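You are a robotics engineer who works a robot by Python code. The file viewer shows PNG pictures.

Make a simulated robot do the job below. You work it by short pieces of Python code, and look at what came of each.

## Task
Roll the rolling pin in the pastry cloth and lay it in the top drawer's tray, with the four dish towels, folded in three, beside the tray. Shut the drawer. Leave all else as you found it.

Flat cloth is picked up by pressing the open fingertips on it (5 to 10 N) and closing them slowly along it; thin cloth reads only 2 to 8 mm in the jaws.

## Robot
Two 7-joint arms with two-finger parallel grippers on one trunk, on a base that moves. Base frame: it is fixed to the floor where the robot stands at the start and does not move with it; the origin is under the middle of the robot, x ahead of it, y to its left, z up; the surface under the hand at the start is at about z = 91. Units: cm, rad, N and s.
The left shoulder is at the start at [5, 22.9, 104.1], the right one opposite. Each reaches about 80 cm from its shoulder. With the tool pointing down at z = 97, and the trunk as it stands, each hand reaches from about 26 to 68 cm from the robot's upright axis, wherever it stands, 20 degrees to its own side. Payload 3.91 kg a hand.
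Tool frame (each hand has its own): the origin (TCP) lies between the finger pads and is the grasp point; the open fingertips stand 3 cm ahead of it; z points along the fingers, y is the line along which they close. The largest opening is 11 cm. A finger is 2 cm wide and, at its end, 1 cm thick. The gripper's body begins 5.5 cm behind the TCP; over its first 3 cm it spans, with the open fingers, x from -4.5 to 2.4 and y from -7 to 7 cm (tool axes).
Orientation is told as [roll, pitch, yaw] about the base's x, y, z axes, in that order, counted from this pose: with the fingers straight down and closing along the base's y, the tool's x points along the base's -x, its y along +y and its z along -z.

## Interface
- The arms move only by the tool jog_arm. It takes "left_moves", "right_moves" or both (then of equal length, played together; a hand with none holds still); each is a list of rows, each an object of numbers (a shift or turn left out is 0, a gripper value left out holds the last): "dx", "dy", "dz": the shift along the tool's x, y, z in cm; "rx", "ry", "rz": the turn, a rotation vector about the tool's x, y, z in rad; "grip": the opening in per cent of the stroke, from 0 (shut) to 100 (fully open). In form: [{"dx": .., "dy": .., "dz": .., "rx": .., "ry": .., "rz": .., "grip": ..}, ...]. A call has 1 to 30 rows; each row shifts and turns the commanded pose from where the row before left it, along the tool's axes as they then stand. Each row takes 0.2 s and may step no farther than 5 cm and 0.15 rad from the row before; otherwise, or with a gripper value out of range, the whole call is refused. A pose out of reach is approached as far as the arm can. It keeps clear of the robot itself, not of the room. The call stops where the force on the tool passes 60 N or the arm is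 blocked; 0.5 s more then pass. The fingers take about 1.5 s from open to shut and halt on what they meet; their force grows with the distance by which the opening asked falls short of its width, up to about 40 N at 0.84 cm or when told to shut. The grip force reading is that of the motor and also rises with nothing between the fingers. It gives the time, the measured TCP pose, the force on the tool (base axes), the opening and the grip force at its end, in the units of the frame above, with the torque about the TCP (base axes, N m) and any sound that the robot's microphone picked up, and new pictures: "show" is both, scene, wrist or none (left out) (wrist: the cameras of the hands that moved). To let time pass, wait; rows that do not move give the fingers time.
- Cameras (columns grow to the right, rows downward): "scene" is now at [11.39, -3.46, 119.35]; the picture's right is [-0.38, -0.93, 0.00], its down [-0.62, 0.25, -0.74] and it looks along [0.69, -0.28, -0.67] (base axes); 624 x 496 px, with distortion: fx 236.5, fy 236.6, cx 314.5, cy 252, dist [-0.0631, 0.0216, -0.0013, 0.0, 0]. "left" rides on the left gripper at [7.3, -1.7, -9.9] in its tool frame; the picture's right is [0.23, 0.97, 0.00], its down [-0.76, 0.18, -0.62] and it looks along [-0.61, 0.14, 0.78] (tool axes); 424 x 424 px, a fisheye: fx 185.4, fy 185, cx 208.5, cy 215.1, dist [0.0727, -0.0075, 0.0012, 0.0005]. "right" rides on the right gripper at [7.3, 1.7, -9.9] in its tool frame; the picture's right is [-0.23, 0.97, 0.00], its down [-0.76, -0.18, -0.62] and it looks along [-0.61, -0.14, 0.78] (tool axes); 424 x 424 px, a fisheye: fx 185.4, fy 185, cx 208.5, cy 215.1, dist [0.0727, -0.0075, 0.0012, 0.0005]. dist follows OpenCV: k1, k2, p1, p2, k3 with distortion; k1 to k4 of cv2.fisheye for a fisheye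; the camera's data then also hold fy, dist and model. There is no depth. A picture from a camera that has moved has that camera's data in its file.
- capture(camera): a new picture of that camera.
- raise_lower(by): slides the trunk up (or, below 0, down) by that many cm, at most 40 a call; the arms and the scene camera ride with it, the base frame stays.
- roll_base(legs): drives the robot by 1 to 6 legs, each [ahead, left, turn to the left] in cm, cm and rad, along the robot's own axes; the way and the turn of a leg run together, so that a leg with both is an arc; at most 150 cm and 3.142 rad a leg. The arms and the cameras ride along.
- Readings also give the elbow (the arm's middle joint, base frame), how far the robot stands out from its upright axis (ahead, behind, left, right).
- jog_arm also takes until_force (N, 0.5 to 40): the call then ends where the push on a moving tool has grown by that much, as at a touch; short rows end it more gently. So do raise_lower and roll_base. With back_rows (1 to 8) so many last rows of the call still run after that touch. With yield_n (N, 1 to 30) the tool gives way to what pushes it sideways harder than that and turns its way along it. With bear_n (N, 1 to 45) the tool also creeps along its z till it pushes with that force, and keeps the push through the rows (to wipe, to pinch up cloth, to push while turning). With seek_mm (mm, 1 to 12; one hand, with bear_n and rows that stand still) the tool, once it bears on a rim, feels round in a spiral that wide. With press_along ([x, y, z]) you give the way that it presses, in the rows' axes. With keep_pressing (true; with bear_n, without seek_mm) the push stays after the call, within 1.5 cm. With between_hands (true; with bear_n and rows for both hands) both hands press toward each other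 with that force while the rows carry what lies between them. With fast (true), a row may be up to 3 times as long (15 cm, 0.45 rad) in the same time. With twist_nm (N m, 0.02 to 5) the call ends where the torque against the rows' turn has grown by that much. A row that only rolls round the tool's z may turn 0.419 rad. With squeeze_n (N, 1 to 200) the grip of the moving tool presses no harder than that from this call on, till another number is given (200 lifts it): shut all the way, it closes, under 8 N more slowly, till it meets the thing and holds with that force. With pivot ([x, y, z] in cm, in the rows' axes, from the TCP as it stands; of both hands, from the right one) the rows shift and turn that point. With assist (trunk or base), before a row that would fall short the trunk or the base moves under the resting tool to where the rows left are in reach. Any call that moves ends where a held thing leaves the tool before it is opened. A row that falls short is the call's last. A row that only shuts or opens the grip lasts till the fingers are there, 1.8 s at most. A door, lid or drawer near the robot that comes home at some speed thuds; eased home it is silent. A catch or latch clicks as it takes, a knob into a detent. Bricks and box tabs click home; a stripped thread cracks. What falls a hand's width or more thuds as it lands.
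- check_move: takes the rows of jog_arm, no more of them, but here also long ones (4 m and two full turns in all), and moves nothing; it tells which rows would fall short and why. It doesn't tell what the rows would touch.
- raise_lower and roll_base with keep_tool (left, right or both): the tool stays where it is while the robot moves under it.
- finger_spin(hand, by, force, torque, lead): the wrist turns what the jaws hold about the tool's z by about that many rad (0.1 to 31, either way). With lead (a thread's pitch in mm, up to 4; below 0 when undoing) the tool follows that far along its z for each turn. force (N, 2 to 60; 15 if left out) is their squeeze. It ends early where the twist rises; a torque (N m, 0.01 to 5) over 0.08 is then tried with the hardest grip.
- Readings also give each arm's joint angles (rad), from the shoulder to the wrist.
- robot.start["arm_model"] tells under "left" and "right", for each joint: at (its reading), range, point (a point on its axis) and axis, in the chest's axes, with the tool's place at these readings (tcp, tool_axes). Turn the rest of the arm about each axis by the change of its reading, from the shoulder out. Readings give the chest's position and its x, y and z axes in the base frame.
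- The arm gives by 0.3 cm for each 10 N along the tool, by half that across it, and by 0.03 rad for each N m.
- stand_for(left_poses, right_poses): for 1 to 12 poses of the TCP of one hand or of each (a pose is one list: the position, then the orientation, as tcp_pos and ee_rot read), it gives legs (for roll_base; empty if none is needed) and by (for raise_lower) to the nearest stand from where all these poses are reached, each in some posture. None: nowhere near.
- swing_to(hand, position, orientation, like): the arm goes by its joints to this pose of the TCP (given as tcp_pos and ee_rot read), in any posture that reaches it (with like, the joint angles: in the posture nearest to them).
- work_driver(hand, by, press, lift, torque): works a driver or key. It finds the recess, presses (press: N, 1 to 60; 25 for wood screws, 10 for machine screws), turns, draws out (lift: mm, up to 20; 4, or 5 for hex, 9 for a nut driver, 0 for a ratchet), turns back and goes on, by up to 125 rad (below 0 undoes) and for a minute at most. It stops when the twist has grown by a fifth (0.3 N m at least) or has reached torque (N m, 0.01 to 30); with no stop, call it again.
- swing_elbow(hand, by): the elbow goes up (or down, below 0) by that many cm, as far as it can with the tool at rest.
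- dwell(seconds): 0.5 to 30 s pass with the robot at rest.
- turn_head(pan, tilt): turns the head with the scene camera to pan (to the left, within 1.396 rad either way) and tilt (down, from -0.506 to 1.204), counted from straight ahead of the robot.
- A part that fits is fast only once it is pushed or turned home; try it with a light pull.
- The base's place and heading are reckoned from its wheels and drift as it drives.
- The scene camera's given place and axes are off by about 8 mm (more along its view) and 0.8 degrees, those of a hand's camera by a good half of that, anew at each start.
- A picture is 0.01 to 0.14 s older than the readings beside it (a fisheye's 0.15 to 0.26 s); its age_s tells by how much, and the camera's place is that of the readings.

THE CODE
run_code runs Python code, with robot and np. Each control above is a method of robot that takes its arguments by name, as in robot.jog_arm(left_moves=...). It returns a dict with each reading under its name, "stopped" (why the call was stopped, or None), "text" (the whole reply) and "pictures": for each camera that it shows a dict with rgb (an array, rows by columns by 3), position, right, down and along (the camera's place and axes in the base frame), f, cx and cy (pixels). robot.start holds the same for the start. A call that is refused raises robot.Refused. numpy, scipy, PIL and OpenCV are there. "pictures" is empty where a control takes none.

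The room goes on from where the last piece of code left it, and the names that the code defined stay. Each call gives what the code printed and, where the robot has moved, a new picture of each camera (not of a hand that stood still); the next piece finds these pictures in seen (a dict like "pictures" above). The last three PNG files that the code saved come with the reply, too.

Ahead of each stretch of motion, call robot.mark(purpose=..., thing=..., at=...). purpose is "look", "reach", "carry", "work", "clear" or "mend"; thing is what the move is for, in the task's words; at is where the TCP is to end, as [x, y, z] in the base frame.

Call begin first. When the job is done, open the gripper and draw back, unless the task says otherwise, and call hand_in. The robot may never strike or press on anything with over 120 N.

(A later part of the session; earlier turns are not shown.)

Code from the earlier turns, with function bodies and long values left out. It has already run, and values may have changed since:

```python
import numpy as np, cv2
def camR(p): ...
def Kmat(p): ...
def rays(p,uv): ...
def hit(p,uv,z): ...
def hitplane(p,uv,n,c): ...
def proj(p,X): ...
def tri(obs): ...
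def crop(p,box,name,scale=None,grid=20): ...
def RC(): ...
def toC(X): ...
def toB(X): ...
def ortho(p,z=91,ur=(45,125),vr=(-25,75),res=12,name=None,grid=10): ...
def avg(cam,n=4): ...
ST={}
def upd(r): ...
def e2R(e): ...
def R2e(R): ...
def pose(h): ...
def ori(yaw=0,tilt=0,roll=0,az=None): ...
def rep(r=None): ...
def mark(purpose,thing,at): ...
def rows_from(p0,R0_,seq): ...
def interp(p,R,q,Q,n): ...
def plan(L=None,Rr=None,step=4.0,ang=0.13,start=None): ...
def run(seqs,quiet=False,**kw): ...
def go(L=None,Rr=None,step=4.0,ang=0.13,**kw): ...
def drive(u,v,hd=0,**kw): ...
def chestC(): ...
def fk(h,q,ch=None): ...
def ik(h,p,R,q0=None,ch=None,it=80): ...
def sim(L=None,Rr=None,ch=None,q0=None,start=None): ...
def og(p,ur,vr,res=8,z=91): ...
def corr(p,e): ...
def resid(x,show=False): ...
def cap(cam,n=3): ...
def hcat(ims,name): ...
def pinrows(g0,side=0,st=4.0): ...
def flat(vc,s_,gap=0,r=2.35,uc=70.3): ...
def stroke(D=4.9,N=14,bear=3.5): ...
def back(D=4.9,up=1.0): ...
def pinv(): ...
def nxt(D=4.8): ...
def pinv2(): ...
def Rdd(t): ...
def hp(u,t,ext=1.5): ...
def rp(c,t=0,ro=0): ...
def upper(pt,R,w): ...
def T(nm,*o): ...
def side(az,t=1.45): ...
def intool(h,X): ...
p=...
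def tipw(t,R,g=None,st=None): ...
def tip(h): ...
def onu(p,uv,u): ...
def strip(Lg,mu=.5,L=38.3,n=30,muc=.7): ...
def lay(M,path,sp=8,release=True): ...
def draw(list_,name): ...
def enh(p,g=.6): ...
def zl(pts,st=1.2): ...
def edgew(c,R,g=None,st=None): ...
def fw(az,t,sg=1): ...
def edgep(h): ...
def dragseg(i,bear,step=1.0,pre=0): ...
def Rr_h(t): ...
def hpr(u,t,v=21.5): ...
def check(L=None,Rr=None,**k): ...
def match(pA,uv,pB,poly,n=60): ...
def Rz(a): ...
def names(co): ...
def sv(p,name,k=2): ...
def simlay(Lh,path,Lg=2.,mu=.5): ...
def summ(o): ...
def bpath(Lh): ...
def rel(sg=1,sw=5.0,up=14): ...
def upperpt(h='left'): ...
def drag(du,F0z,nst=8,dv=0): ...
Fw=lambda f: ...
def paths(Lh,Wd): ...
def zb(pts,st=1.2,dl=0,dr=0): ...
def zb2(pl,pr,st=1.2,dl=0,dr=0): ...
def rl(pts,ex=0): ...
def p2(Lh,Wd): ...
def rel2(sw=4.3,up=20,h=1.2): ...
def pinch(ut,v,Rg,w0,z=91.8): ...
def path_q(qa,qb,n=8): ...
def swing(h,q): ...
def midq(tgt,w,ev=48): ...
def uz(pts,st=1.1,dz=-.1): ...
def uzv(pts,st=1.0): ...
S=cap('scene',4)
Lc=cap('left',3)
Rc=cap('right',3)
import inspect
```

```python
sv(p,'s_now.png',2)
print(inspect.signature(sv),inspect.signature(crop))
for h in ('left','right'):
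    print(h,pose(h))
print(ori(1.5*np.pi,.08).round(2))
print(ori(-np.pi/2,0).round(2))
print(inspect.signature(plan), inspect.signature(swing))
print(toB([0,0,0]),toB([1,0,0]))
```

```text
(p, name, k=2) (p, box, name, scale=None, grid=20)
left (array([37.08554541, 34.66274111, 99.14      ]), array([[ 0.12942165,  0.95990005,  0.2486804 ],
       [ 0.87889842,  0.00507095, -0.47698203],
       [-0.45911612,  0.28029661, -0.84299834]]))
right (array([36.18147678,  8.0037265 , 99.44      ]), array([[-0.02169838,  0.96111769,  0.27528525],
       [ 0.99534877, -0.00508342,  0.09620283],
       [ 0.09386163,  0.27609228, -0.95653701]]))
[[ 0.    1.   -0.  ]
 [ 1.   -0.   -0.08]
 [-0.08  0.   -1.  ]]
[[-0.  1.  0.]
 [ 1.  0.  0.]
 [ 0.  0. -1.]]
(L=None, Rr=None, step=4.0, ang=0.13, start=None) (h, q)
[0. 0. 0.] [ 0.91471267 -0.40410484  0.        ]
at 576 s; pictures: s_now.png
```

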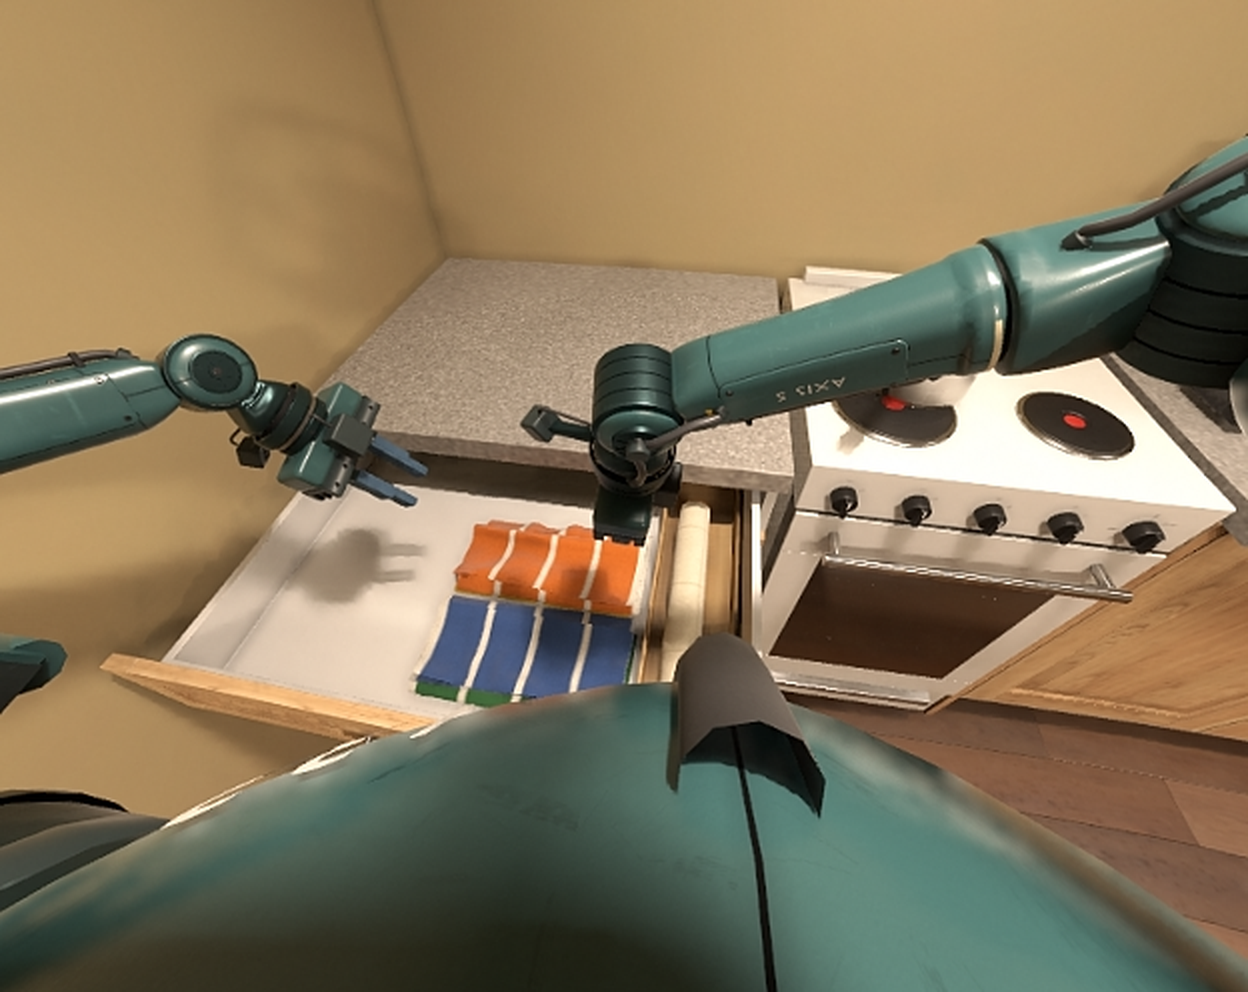

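```python
print(toC(ST['chest position']))
pl,Rl=pose('left')
def trial(bu,cz,lat0,lat1,f0,f1,v=30,yaw=-np.pi/2):
    du=bu+6.7
    ch=(toC(ST['chest position'])+np.array([du,0,0]),np.eye(3)); ch[0][2]=cz
    st={'left':(pl+[du,0,cz-124.12],Rl)}
    Ra=Fw(f0)@ori(yaw,lat0,0,-np.pi/2); Rb=Fw(f1)@ori(yaw,lat1,0,-np.pi/2)
    W=[tipw((12,v,92),Ra,0),tipw((12,v,83.6),Ra,0),tipw((14,v,83.6),Ra,0),tipw((35,v,83.4),Fw((f0+f1)/2)@ori(yaw,(lat0+lat1)/2,0,-np.pi/2),0),tipw((55.6,v,83.2),Rb,0)]
    print('---',bu,cz,lat0,lat1,f0,f1)
    try: print(sim(W,None,ch=ch,start=st))
    except Exception as e: print('ERR',repr(e))
trial(-17,124.12,.5,.3,.2,1.0)
trial(-20,124.12,.5,.3,.2,1.0)
```

```text
[ -6.42464328   1.13015874 124.12      ]
--- -17 124.12 0.5 0.3 0.2 1.0
l [11. 31. 95.] err 0.0 0.00 q [ 0.92  1.72 -1.51  2.28  1.69 -0.67 -1.27] elb [-14.  55. 126.] wr [  8.  41. 111.] maxv 55
l [11. 31. 86.] err 0.0 0.00 q [ 0.82  1.54 -1.65  2.11  1.58 -0.47 -1.29] elb [-10.  55. 122.] wr [  8.  41. 103.] maxv 55
l [13. 31. 86.] err 0.0 0.00 q [ 0.84  1.5  -1.62  2.06  1.61 -0.51 -1.3 ] elb [ -9.  55. 121.] wr [ 10.  41. 103.] maxv 55
l [33. 31. 86.] err 0.0 0.00 q [ 0.94  1.12 -1.53  1.61  1.37 -0.36 -1.22] elb [  1.  51. 115.] wr [ 24.  39. 100.] maxv 54
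l [53. 31. 85.] err 0.0 0.00 q [ 0.86  0.49 -1.    0.65  1.95 -0.29 -2.41] elb [ 10.  37. 107.] wr [38. 36. 95.] maxv 48
None
--- -20 124.12 0.5 0.3 0.2 1.0
l [11. 31. 95.] err 0.0 0.00 q [ 0.95  1.63 -1.48  2.2   1.71 -0.72 -1.25] elb [-15.  55. 124.] wr [  8.  41. 111.] maxv 55
l [11. 31. 86.] err 0.0 0.00 q [ 0.85  1.48 -1.6   2.03  1.63 -0.53 -1.31] elb [-11.  55. 121.] wr [  8.  41. 103.] maxv 55
l [13. 31. 86.] err 0.0 0.00 q [ 0.87  1.43 -1.58  1.98  1.66 -0.57 -1.32] elb [-10.  54. 120.] wr [ 10.  41. 103.] maxv 54
l [33. 31. 86.] err 0.0 0.00 q [ 0.96  1.04 -1.49  1.5   1.5  -0.4  -1.36] elb [ -0.  50. 114.] wr [ 24.  39. 100.] maxv 53
l [53. 31. 85.] err 0.5 0.00 q [ 0.99  0.26 -0.67  0.18  1.99 -0.46 -2.85] elb [ 11.  31. 109.] wr [37. 36. 95.] maxv 47
None
at 576 s; pictures: none, as the robot has not moved
```

```python
mark('reach','top drawer',(11,30,86.3))
r=drive(-16.5,1.0,0.005)
rep()
p=cap('scene'); sv(p,'s_now.png',2)
im=np.asarray(p['rgb']).astype(np.uint8).copy()
for X in [(14,60,86.5),(14,45,86.5),(14,30,86.5),(9.5,36.6,80),(9.5,26.6,80)]:
    print(X,np.round(proj(p,toB(X)),1))
```

```text
left C [27.32 34.47 99.15] z [ 0.25 -0.48 -0.84] y [ 0.96 -0.    0.28] w 2.89 gf 0.0 F [-0.3  3.1 -0.4] elb [ -5.  54. 121.] q [ 1.11  1.4  -1.35  1.84  1.85 -0.95 -1.38]
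right C [26.33  7.83 99.46] z [ 0.28  0.1  -0.96] y [ 0.96 -0.01  0.28] w 2.89 gf 0.0 F [ 0.1 -0.5  0.6] elb [ 20. -22. 129.] q [ 1.76  0.06 -1.97  1.71 -1.74  1.09  0.14]
base [-16.6   0.7] 0.005 chest 124.13 t 577.1 out [48.0, 30.0, 59.0, 30.0]
  | stops so far: 1
left C [27.32 34.47 99.15] z [ 0.25 -0.48 -0.84] y [ 0.96 -0.    0.28] w 2.89 gf 0.0 F [-0.3  3.1 -0.4] elb [ -5.  54. 121.] q [ 1.11  1.4  -1.35  1.84  1.85 -0.95 -1.38]
right C [26.33  7.83 99.46] z [ 0.28  0.1  -0.96] y [ 0.96 -0.01  0.28] w 2.89 gf 0.0 F [ 0.1 -0.5  0.6] elb [ 20. -22. 129.] q [ 1.76  0.06 -1.97  1.71 -1.74  1.09  0.14]
base [-16.6   0.7] 0.005 chest 124.13 t 577.1 out [48.0, 30.0, 59.0, 30.0]
(14, 60, 86.5) [[100.3 300.5]]
(14, 45, 86.5) [[153.  309.7]]
(14, 30, 86.5) [[210.1 319.6]]
(9.5, 36.6, 80) [[186.9 343.5]]
(9.5, 26.6, 80) [[224.9 350.6]]
at 577 s; pictures: scene, right, left, s_now.png
```

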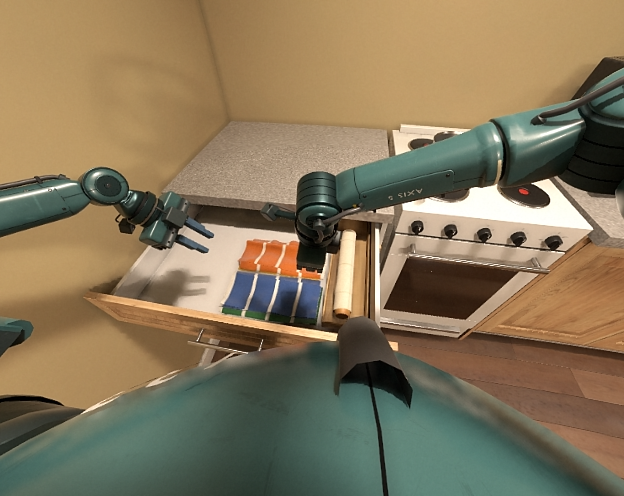

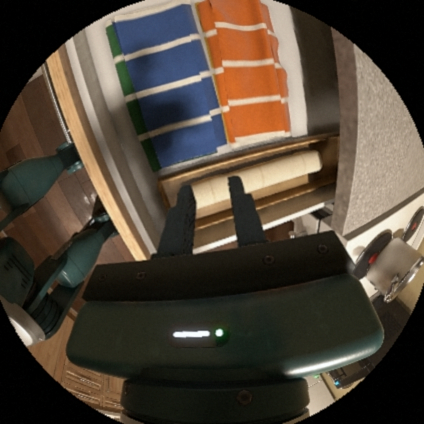

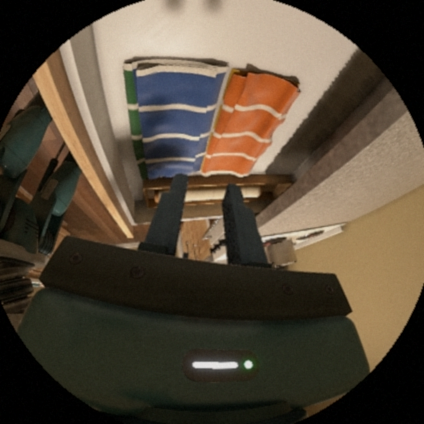

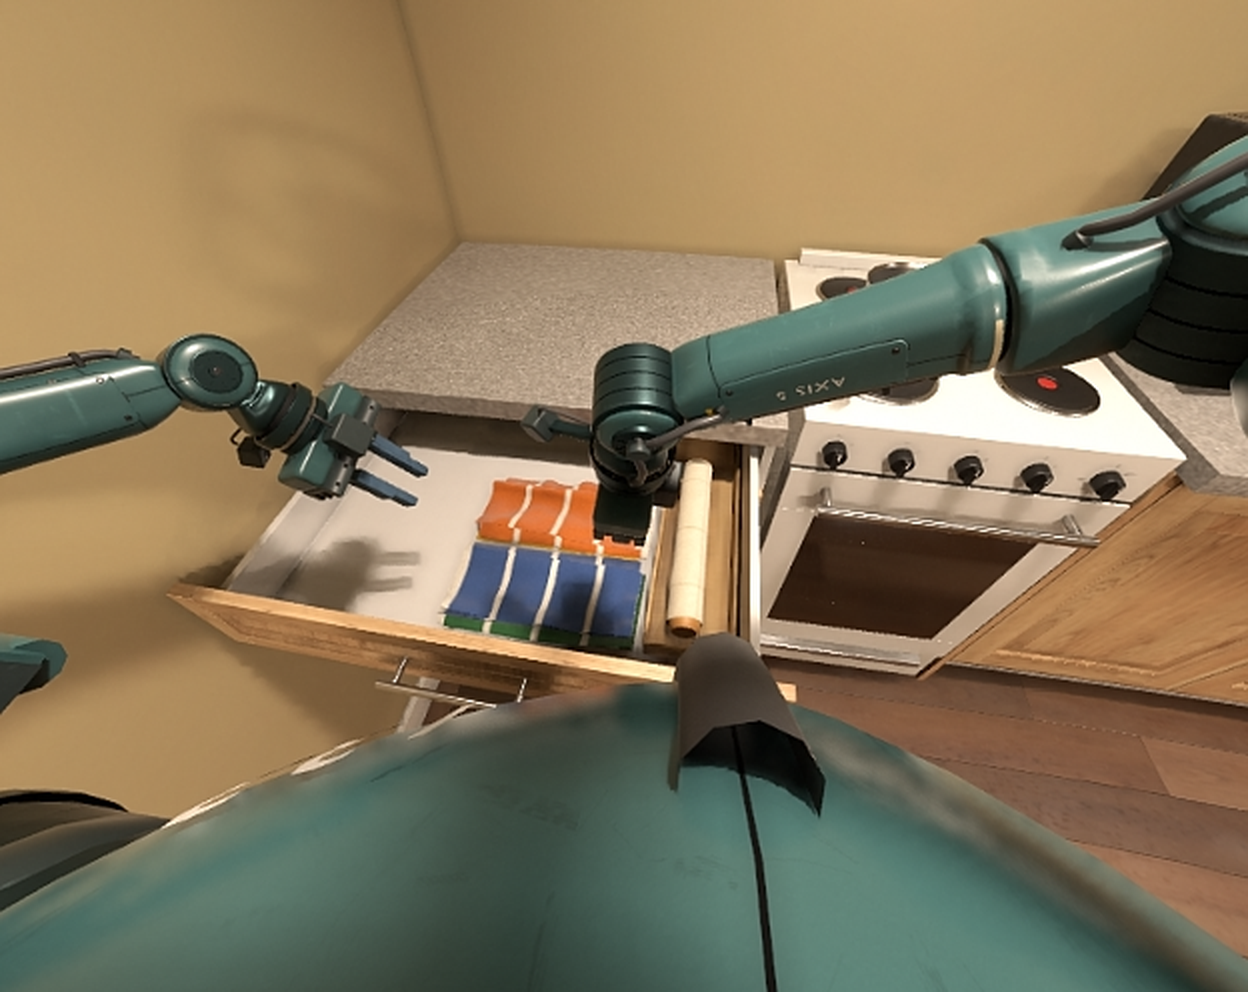

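```python
crop(p,(150,300,330,380),'c.png',6)
def Rp(f,lat): return Fw(f)@ori(-np.pi/2,lat,0,-np.pi/2)
Ra=Rp(.25,.5)
Win=[tipw((15,30,92.5),Ra,0),tipw((11.3,29,89),Ra,0),tipw((11.3,28.5,83.8),Ra,0)]
Wp=[tipw((14,28.5,83.8),Ra,0),tipw((34,28.5,83.6),Rp(.62,.42),0),tipw((52,28.5,83.4),Rp(1.0,.35),0),tipw((56,28.5,83.4),Rp(1.0,.35),0)]
check(Win+Wp,None)
sim(Win+Wp,None)
# clearance of gripper body and camera at the end
R=Rp(1.0,.35); t=np.array([55.6,28.5,83.4])
for b in (8.5,11.5):
  for x in (-4.5,2.4):
    for y in (-7,7):
        print(b,x,y,(t-b*R[:,2]+x*R[:,0]+y*R[:,1]).round(1))
print('cam',(t-12.9*R[:,2]+7.3*R[:,0]-1.7*R[:,1]).round(1))
```

```text
every row is in reach
l [14. 31. 95.] err 0.0 0.00 q [ 0.94  1.67 -1.49  2.24  1.69 -0.66 -1.27] elb [-12.  55. 125.] wr [ 10.  41. 111.] maxv 55
l [11. 30. 92.] err 0.0 0.00 q [ 0.85  1.68 -1.59  2.29  1.52 -0.51 -1.21] elb [-13.  55. 125.] wr [  7.  40. 108.] maxv 55
l [11. 30. 86.] err 0.0 0.00 q [ 0.79  1.55 -1.67  2.18  1.38 -0.39 -1.14] elb [-10.  55. 122.] wr [  7.  39. 103.] maxv 55
l [13. 30. 86.] err 0.0 0.00 q [ 0.82  1.5  -1.64  2.11  1.45 -0.45 -1.18] elb [ -8.  55. 121.] wr [  9.  39. 103.] maxv 55
l [32. 30. 86.] err 0.0 0.00 q [ 0.92  1.14 -1.53  1.68  1.25 -0.33 -1.11] elb [  0.  51. 115.] wr [ 22.  37. 100.] maxv 54
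l [50. 30. 85.] err 0.0 0.00 q [ 1.2   0.65 -2.03  0.96  1.32  0.2  -1.01] elb [ 12.  41. 114.] wr [35. 36. 95.] maxv 48
l [54. 30. 85.] err 0.0 0.00 q [ 1.25  0.43 -2.35  0.62  1.16  0.35 -0.5 ] elb [ 15.  36. 114.] wr [39. 36. 95.] maxv 36
8.5 -4.5 -7 [43.8 27.2 82.7]
8.5 -4.5 7 [51.4 27.2 94.4]
8.5 2.4 -7 [45.8 33.7 81.4]
8.5 2.4 7 [53.4 33.7 93.2]
11.5 -4.5 -7 [41.4 28.2 84.2]
11.5 -4.5 7 [49.  28.2 96. ]
11.5 2.4 -7 [43.4 34.7 82.9]
11.5 2.4 7 [51.  34.7 94.7]
cam [46.6 39.8 87.2]
at 577 s; pictures: scene, c.png
```

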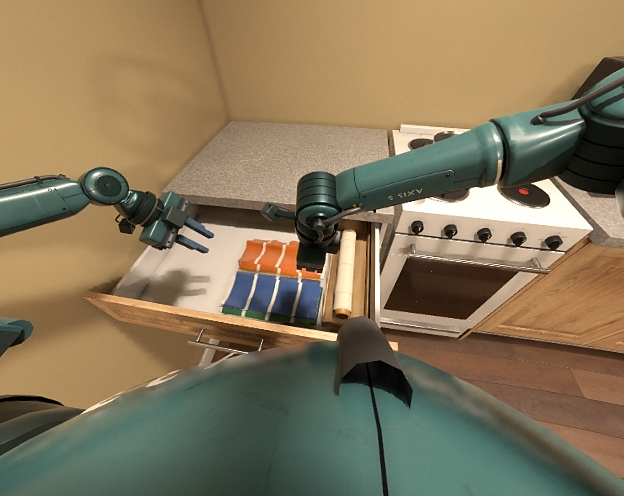

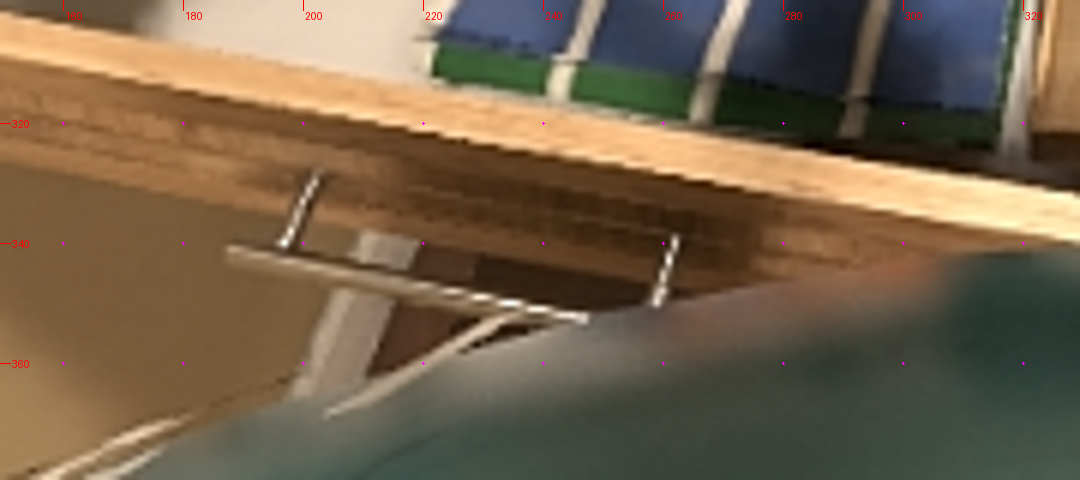

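```python
def Rq(f,lat,rl=np.pi/2): return Fw(f)@ori(-np.pi/2,lat,0,-np.pi/2)@Rz(rl)
print(Rq(.3,.45).round(2))
Ra=Rq(.35,.45)
Win=[tipw((14.5,30,92.5),Rq(.33,.47,1.15),0),tipw((11.3,29,89),Rq(.35,.45,1.45),0),tipw((11.3,28.5,83.3),Ra,0)]
Re=Rq(.95,.25)
Wp=[tipw((14,28.5,83.3),Ra,0),tipw((34,28.5,83.3),Rq(.65,.35),0),tipw((52,28.5,83.3),Re,0),tipw((56,28.5,83.3),Re,0)]
check(Win+Wp,None)
sim(Win+Wp,None)
R=Re; t=np.array([55.3,28.5,83.3])
for b in (8.5,11.5):
  for x in (-4.5,2.4):
    for y in (-7,7):
        print(b,x,y,(t-b*R[:,2]+x*R[:,0]+y*R[:,1]).round(1))
print('cam',(t-12.9*R[:,2]+7.3*R[:,0]-1.7*R[:,1]).round(1))
```

```text
[[ 0.96 -0.13  0.27]
 [ 0.   -0.9  -0.43]
 [ 0.3   0.42 -0.86]]
every row is in reach
l [14. 31. 95.] err 0.0 0.00 q [ 0.92  1.71 -1.51  2.31  1.54 -0.56 -2.35] elb [-13.  55. 126.] wr [  8.  40. 111.] maxv 55
l [10. 30. 92.] err 0.0 0.00 q [ 0.83  1.71 -1.63  2.35  1.19 -0.41 -2.43] elb [-13.  55. 126.] wr [  5.  39. 108.] maxv 55
l [10. 30. 86.] err 0.0 0.00 q [ 0.78  1.55 -1.73  2.22  0.91 -0.31 -2.33] elb [-10.  55. 122.] wr [  5.  38. 102.] maxv 55
l [13. 30. 86.] err 0.0 0.00 q [ 0.82  1.5  -1.69  2.16  1.05 -0.35 -2.44] elb [ -9.  55. 121.] wr [  7.  38. 102.] maxv 55
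l [32. 30. 86.] err 0.0 0.00 q [ 0.92  1.13 -1.55  1.73  0.87 -0.36 -2.32] elb [  1.  51. 115.] wr [ 21.  36. 100.] maxv 54
l [50. 29. 85.] err 0.0 0.00 q [ 0.98  0.68 -1.5   1.03  0.74 -0.13 -2.35] elb [ 10.  42. 110.] wr [35. 34. 96.] maxv 48
l [54. 29. 85.] err 0.0 0.00 q [ 1.24  0.48 -2.11  0.73  1.09  0.11 -2.2 ] elb [ 15.  37. 114.] wr [39. 34. 96.] maxv 37
8.5 -4.5 -7 [47.4 37.4 83.4]
8.5 -4.5 7 [44.6 23.8 85.4]
8.5 2.4 -7 [51.4 37.4 89. ]
8.5 2.4 7 [48.6 23.8 91.1]
11.5 -4.5 -7 [45.  38.1 85.1]
11.5 -4.5 7 [42.2 24.6 87.1]
11.5 2.4 -7 [49.  38.1 90.7]
11.5 2.4 7 [46.2 24.6 92.7]
cam [49.7 33.3 96.3]
at 577 s; pictures: scene
```

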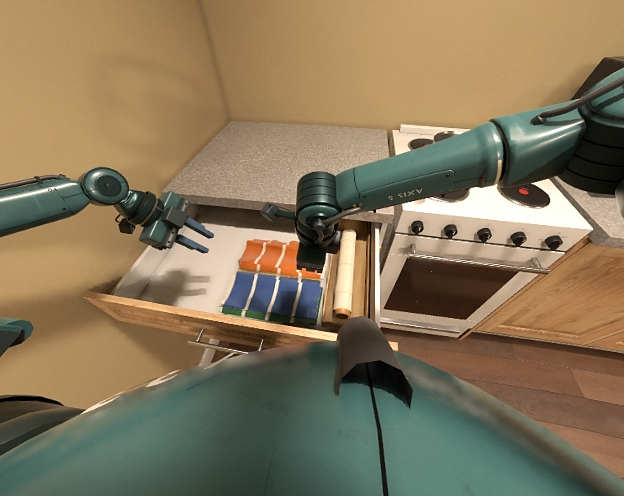

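```python
mark('reach','top drawer',Win[-1][0])
r=go(Win,None,step=3.5,ang=0.14)
rep()
print(tip('left').round(1))
```

```text
left C [10.48 29.8  85.83] z [ 0.31 -0.44 -0.84] y [-0.15 -0.9   0.41] w 0.0 gf 31.2 F [-0.4  2.8  0. ] elb [-10.  55. 122.] q [ 0.71  1.55 -1.66  2.22  0.92 -0.31 -2.34]
right C [26.33  7.83 99.42] z [ 0.28  0.1  -0.96] y [ 0.96 -0.01  0.28] w 2.89 gf 0.0 F [ 0.2 -0.5  0.6] elb [ 19. -22. 129.] q [ 1.76  0.06 -1.97  1.71 -1.74  1.09  0.14]
base [-16.6   0.7] 0.005 chest 124.13 t 580.9 out [46.0, 30.0, 60.0, 30.0]
  | left joints allow a turn about the tool's z of: [0.698, -5.236]
  | stops so far: 1
left C [10.48 29.8  85.83] z [ 0.31 -0.44 -0.84] y [-0.15 -0.9   0.41] w 0.0 gf 31.2 F [-0.4  2.8  0. ] elb [-10.  55. 122.] q [ 0.71  1.55 -1.66  2.22  0.92 -0.31 -2.34]
right C [26.33  7.83 99.42] z [ 0.28  0.1  -0.96] y [ 0.96 -0.01  0.28] w 2.89 gf 0.0 F [ 0.2 -0.5  0.6] elb [ 19. -22. 129.] q [ 1.76  0.06 -1.97  1.71 -1.74  1.09  0.14]
base [-16.6   0.7] 0.005 chest 124.13 t 580.9 out [46.0, 30.0, 60.0, 30.0]
[11.4 28.5 83.3]
at 581 s; pictures: scene, left
```

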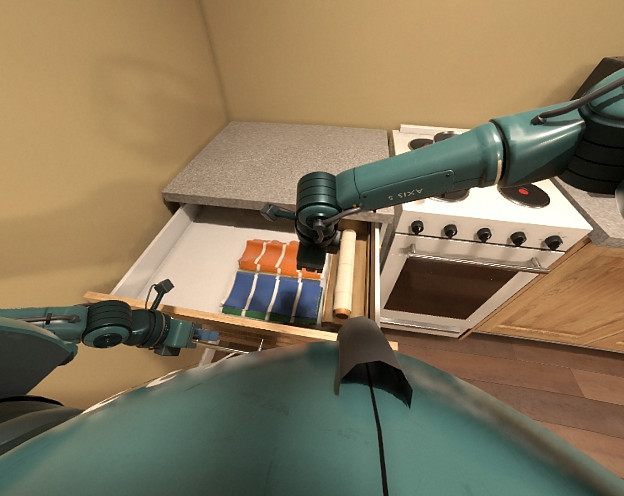

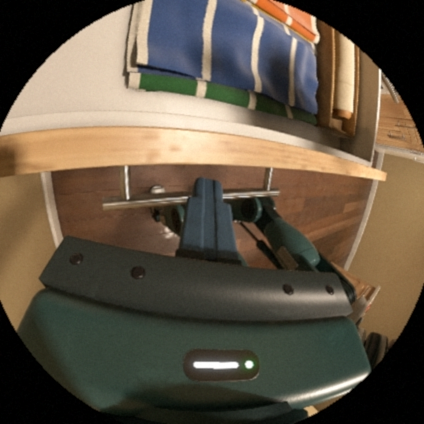

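```python
Re=Rq(1.0,.12)
Wp=[tipw((15,28.5,83.3),Rq(.38,.44),0,0.9),tipw((18,28.5,83.3),Rq(.44,.41),0,1.5),tipw((34,28.5,83.3),Rq(.72,.27),0,2.0),tipw((47,28.5,83.3),Rq(.96,.14),0,2.0),tipw((50.5,28.5,83.3),Re,0,1.2)]
rr=check(Wp+[tipw((56,28.5,83.3),Re,0)],None)
if 'every row' in rr['text']:
    mark('work','top drawer',tipw((55.2,28.5,83.3),Re)[0])
    r=go(Wp,None,step=2.0,ang=0.1)
    print(tip('left').round(1))
```

```text
every row is in reach
left C [47.8  28.76 84.64] z [ 0.83 -0.12 -0.55] y [-0.1  -0.99  0.07] w 0.0 gf 31.3 F [-3.5  1.4  0.1] elb [  7.  43. 107.] q [ 0.82  0.7  -1.28  1.19  0.14 -0.36 -1.92]
right C [26.35  7.82 99.41] z [ 0.28  0.1  -0.96] y [ 0.96 -0.01  0.28] w 2.89 gf 0.0 F [ 0.4 -0.4  0.3] elb [ 19. -22. 129.] q [ 1.76  0.06 -1.97  1.71 -1.74  1.09  0.14]
base [-16.6   0.7] 0.005 chest 124.12 t 586.1 out [67.0, 30.0, 48.0, 30.0]
  | left joints allow a turn about the tool's z of: [2.618, -5.585]
  | stops so far: 1
[50.3 28.4 83. ]
at 586 s; pictures: scene, left
```

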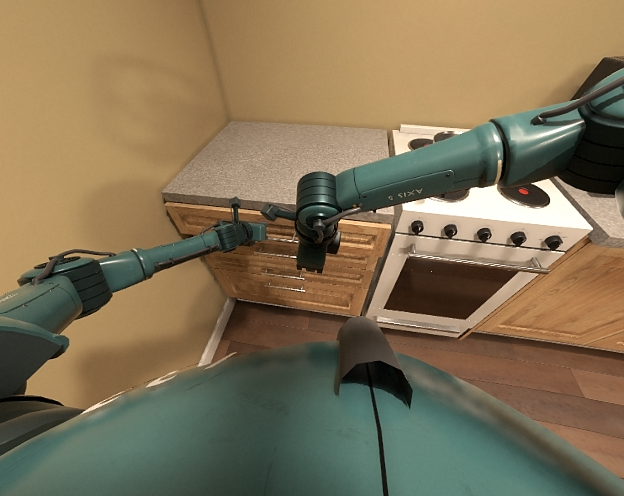

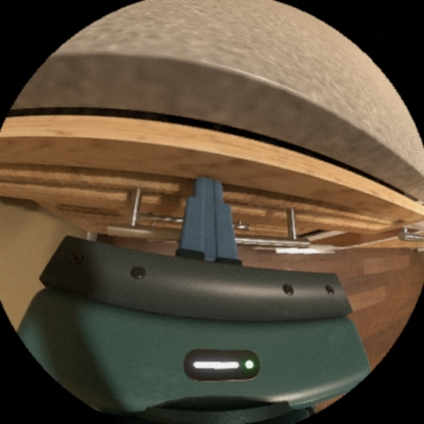

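```python
W=[tipw((56.6,28.5,83.3),Re,0,0.6)]
check(W,None)
r=go(W,None,step=0.6,until_force=10)
print(r['text'][:900])
print(tip('left').round(2))
```

```text
every row is in reach
STOPPED: stopped in row 10 (left hand): the force on the tool changed by as much as was asked; the commanded pose now lies on the row's line, as far along as the tool got
left C [52.42 29.05 85.09] z [ 0.84 -0.11 -0.53] y [-0.1  -0.99  0.06] w 0.0 gf 30.7 F [-5.2  4.6  5.7] elb [ 11.  39. 109.] q [ 0.94  0.57 -1.38  0.92  0.24 -0.24 -1.96]
right C [26.26  7.81 99.44] z [ 0.28  0.1  -0.96] y [ 0.96 -0.01  0.28] w 2.89 gf 0.0 F [ 0.3 -0.3  0.6] elb [ 19. -22. 129.] q [ 1.76  0.06 -1.97  1.71 -1.74  1.09  0.14]
base [-16.6   0.7] 0.005 chest 124.11 t 588.9 out [72.0, 30.0, 44.0, 30.0]
  | left joints allow a turn about the tool's z of: [2.793, -6.283]
  | heard: click
  | stops so far: 1
  | stopped in row 10 (left hand): the force on the tool changed by as much as was asked; the commanded pose now lies on the row's line, as far along as the tool got
clock: 588.9
left_tcp_pos: [59.69, 5.39, 85.09]
left_ee_rot: [0.117, 1.009, 2.728]
left_wrist_force: [-2.9, 6.3, 5.7]
left_wrist_torque: [0.0, 0.51, -0.44]
left_gripper_width: 0.0
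left_gripper_force: 30.7
left_joint angles: [0.942, 0.571, -1.381, 0.92, 0.243, -0.237, -1.962]
left_elbow: [25.69, 31.5, 108.52]
right_tcp_pos: [27.18, -3.47, 99.44]
right_ee_rot: [0.283, 0.096, -1.969]
right_wrist_force: [0.1, -0.4, 0.6]
right_wrist_torque: [0.05, 0.03, 0.02]
right_gripper_width: 2.89
right_gripper_force: 0.0
right_joint angles: [1.761, 0.059, -1.972, 1.709, -1.74, 1.087, 0.145]
right_elbow: [8.98, -27.71, 129.19]
left joints allow a turn about the tool's z of: [2.793, -6.283]
trunk travel left (down, up): [-46.1, 4.2]
robot x, y, heading: [-14.93, 7.36, -0.411]
stands out: [72.0, 30.0, 44.0, 30.0]
chest position: [-14.52, 7.56, 124.11]
chest axes: [[0.9162, -0.4006, 0.0009], [0.4006, 0.9162,
[54.94 28.71 83.5 ]
at 589 s; pictures: scene, left
```

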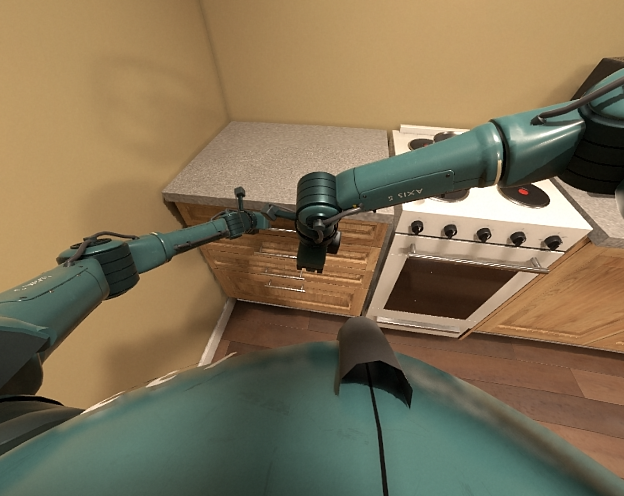

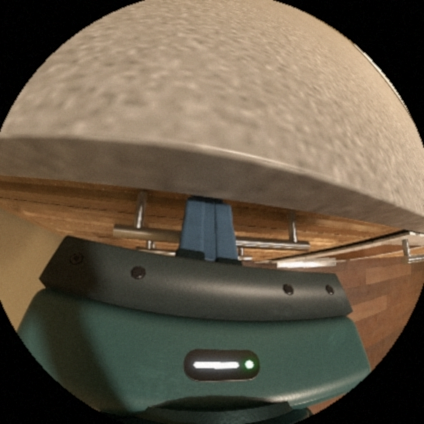

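```python
p=cap('scene',5); crop(p,(160,180,410,330),'c.png',5)
pl_=cap('left',3); crop(pl_,(90,170,350,290),'c2.png',5)
for X in [(51.1,36.6,80),(51.1,16.6,80)]:
    print(X,np.round(proj(p,toB(X)),1),np.round(proj(pl_,toB(X)),1))
```

```text
(51.1, 36.6, 80) [[244. 227.]] [[105.8 232.9]]
(51.1, 16.6, 80) [[299.4 232.8]] [[303.6 247.6]]
at 589 s; pictures: c.png, c2.png
```

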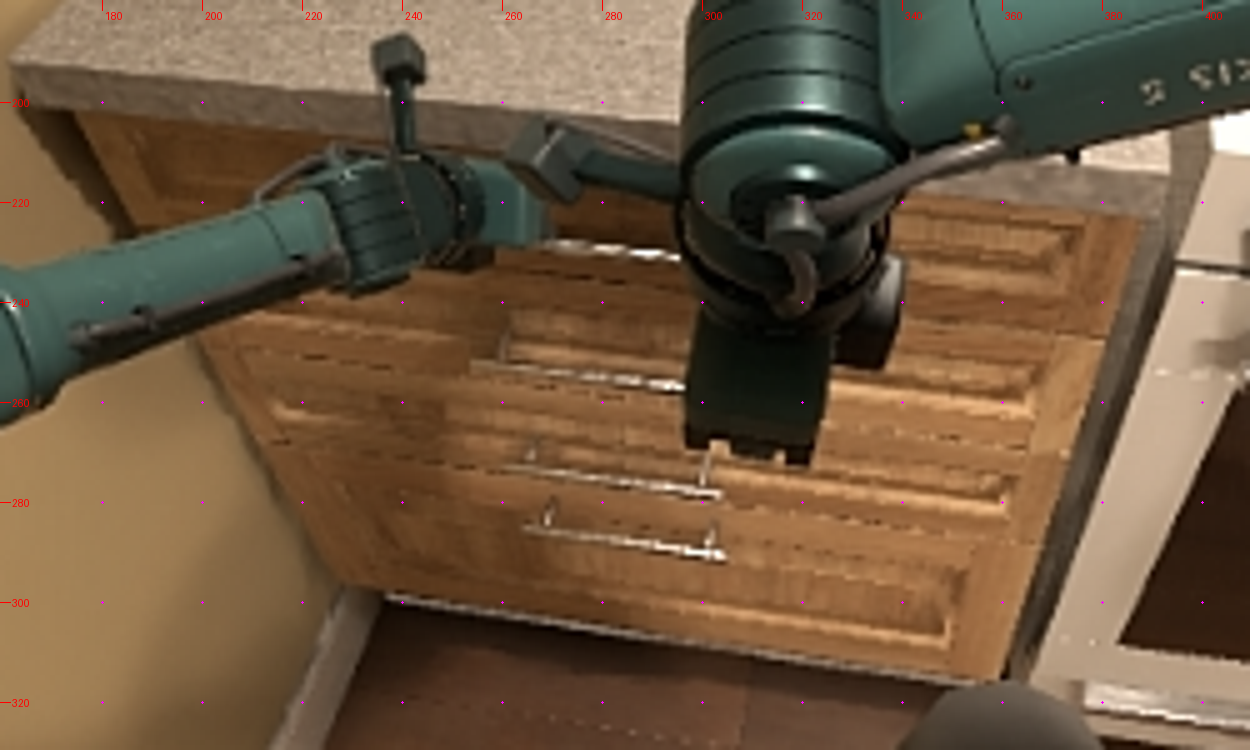

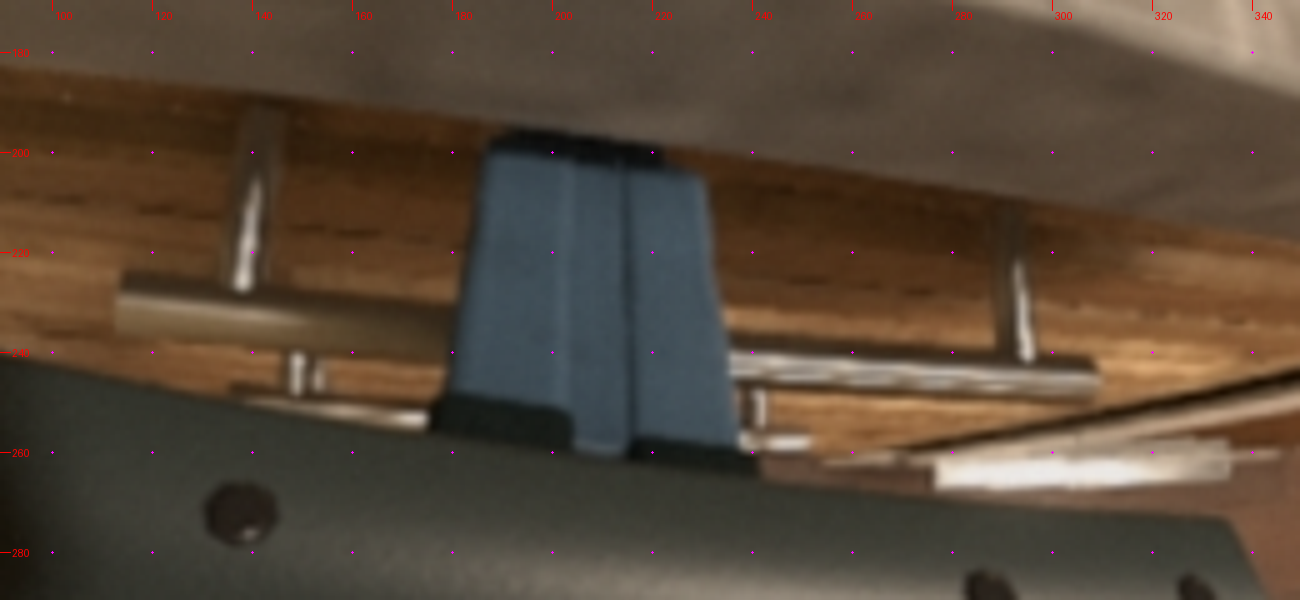

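```python
pl,Rl=pose('left'); pr,Rr_=pose('right')
WL=[(pl+np.array([-5.5,0.3,1.5]),Rl,0),(np.array([30,32,95.]),Rq(.7,.28),100)]
WR=[(pr,Rr_,100),(pr,Rr_,100)]
rr=check(WL,WR)
if 'every row' in rr['text']:
    mark('clear','top drawer',WL[-1][0])
    r=go(WL,WR,step=2.6)
    p=cap('scene',5); crop(p,(140,110,480,340),'c.png',4)
```

```text
every row is in reach
left C [30.06 32.02 95.  ] z [ 0.62 -0.28 -0.73] y [-0.18 -0.96  0.21] w 10.98 gf 0.0 F [0.5 3.5 2. ] elb [ -4.  54. 120.] q [ 1.07  1.36 -1.54  2.02  0.88 -0.52 -2.27]
right C [26.32  7.81 99.4 ] z [ 0.28  0.1  -0.96] y [ 0.96 -0.01  0.28] w 10.98 gf 0.1 F [ 0.3 -0.3  0.4] elb [ 19. -22. 129.] q [ 1.76  0.06 -1.97  1.71 -1.74  1.09  0.14]
base [-16.6   0.7] 0.005 chest 124.1 t 592.0 out [50.0, 30.0, 59.0, 30.0]
  | left joints allow a turn about the tool's z of: [0.873, -6.283]
  | right joints allow a turn about the tool's z of: [3.491, -3.142]
  | stops so far: 1
at 592 s; pictures: scene, right, left, c.png
```

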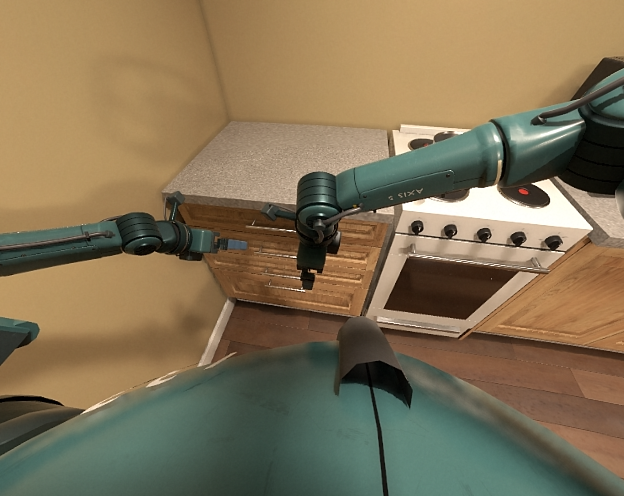

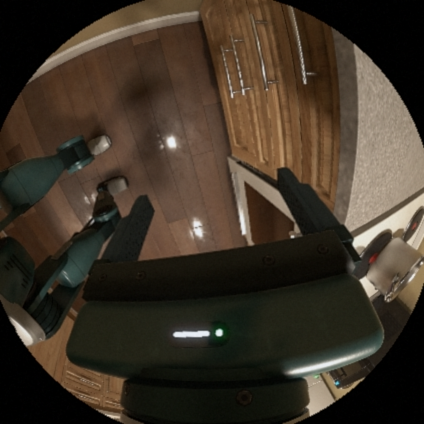

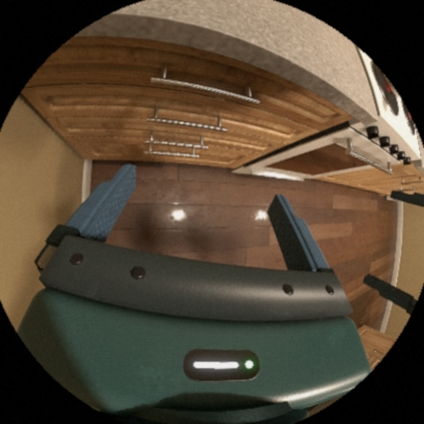

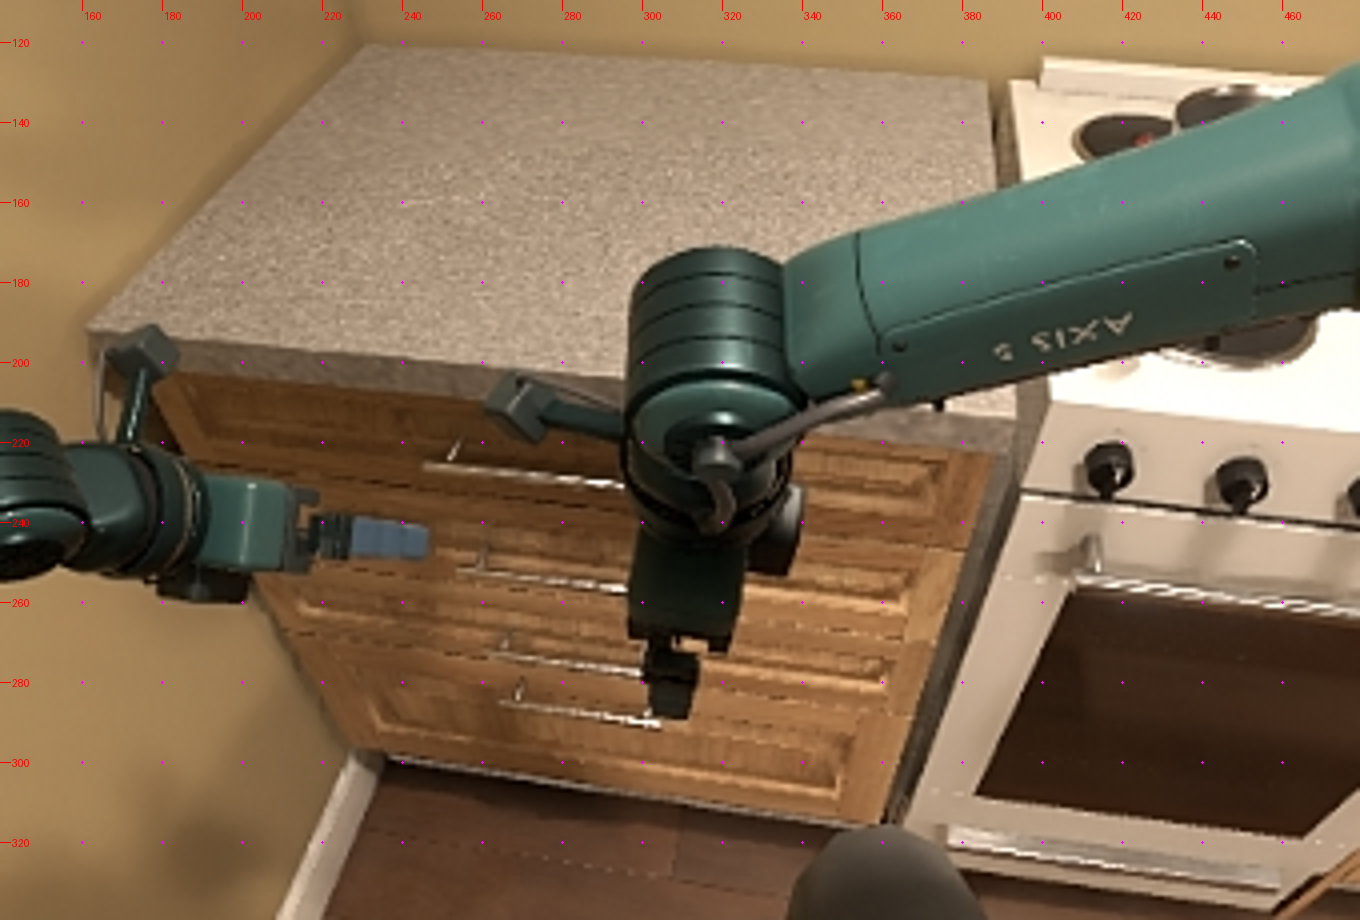

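Request:
hand_in()

```text
Handed in.
```

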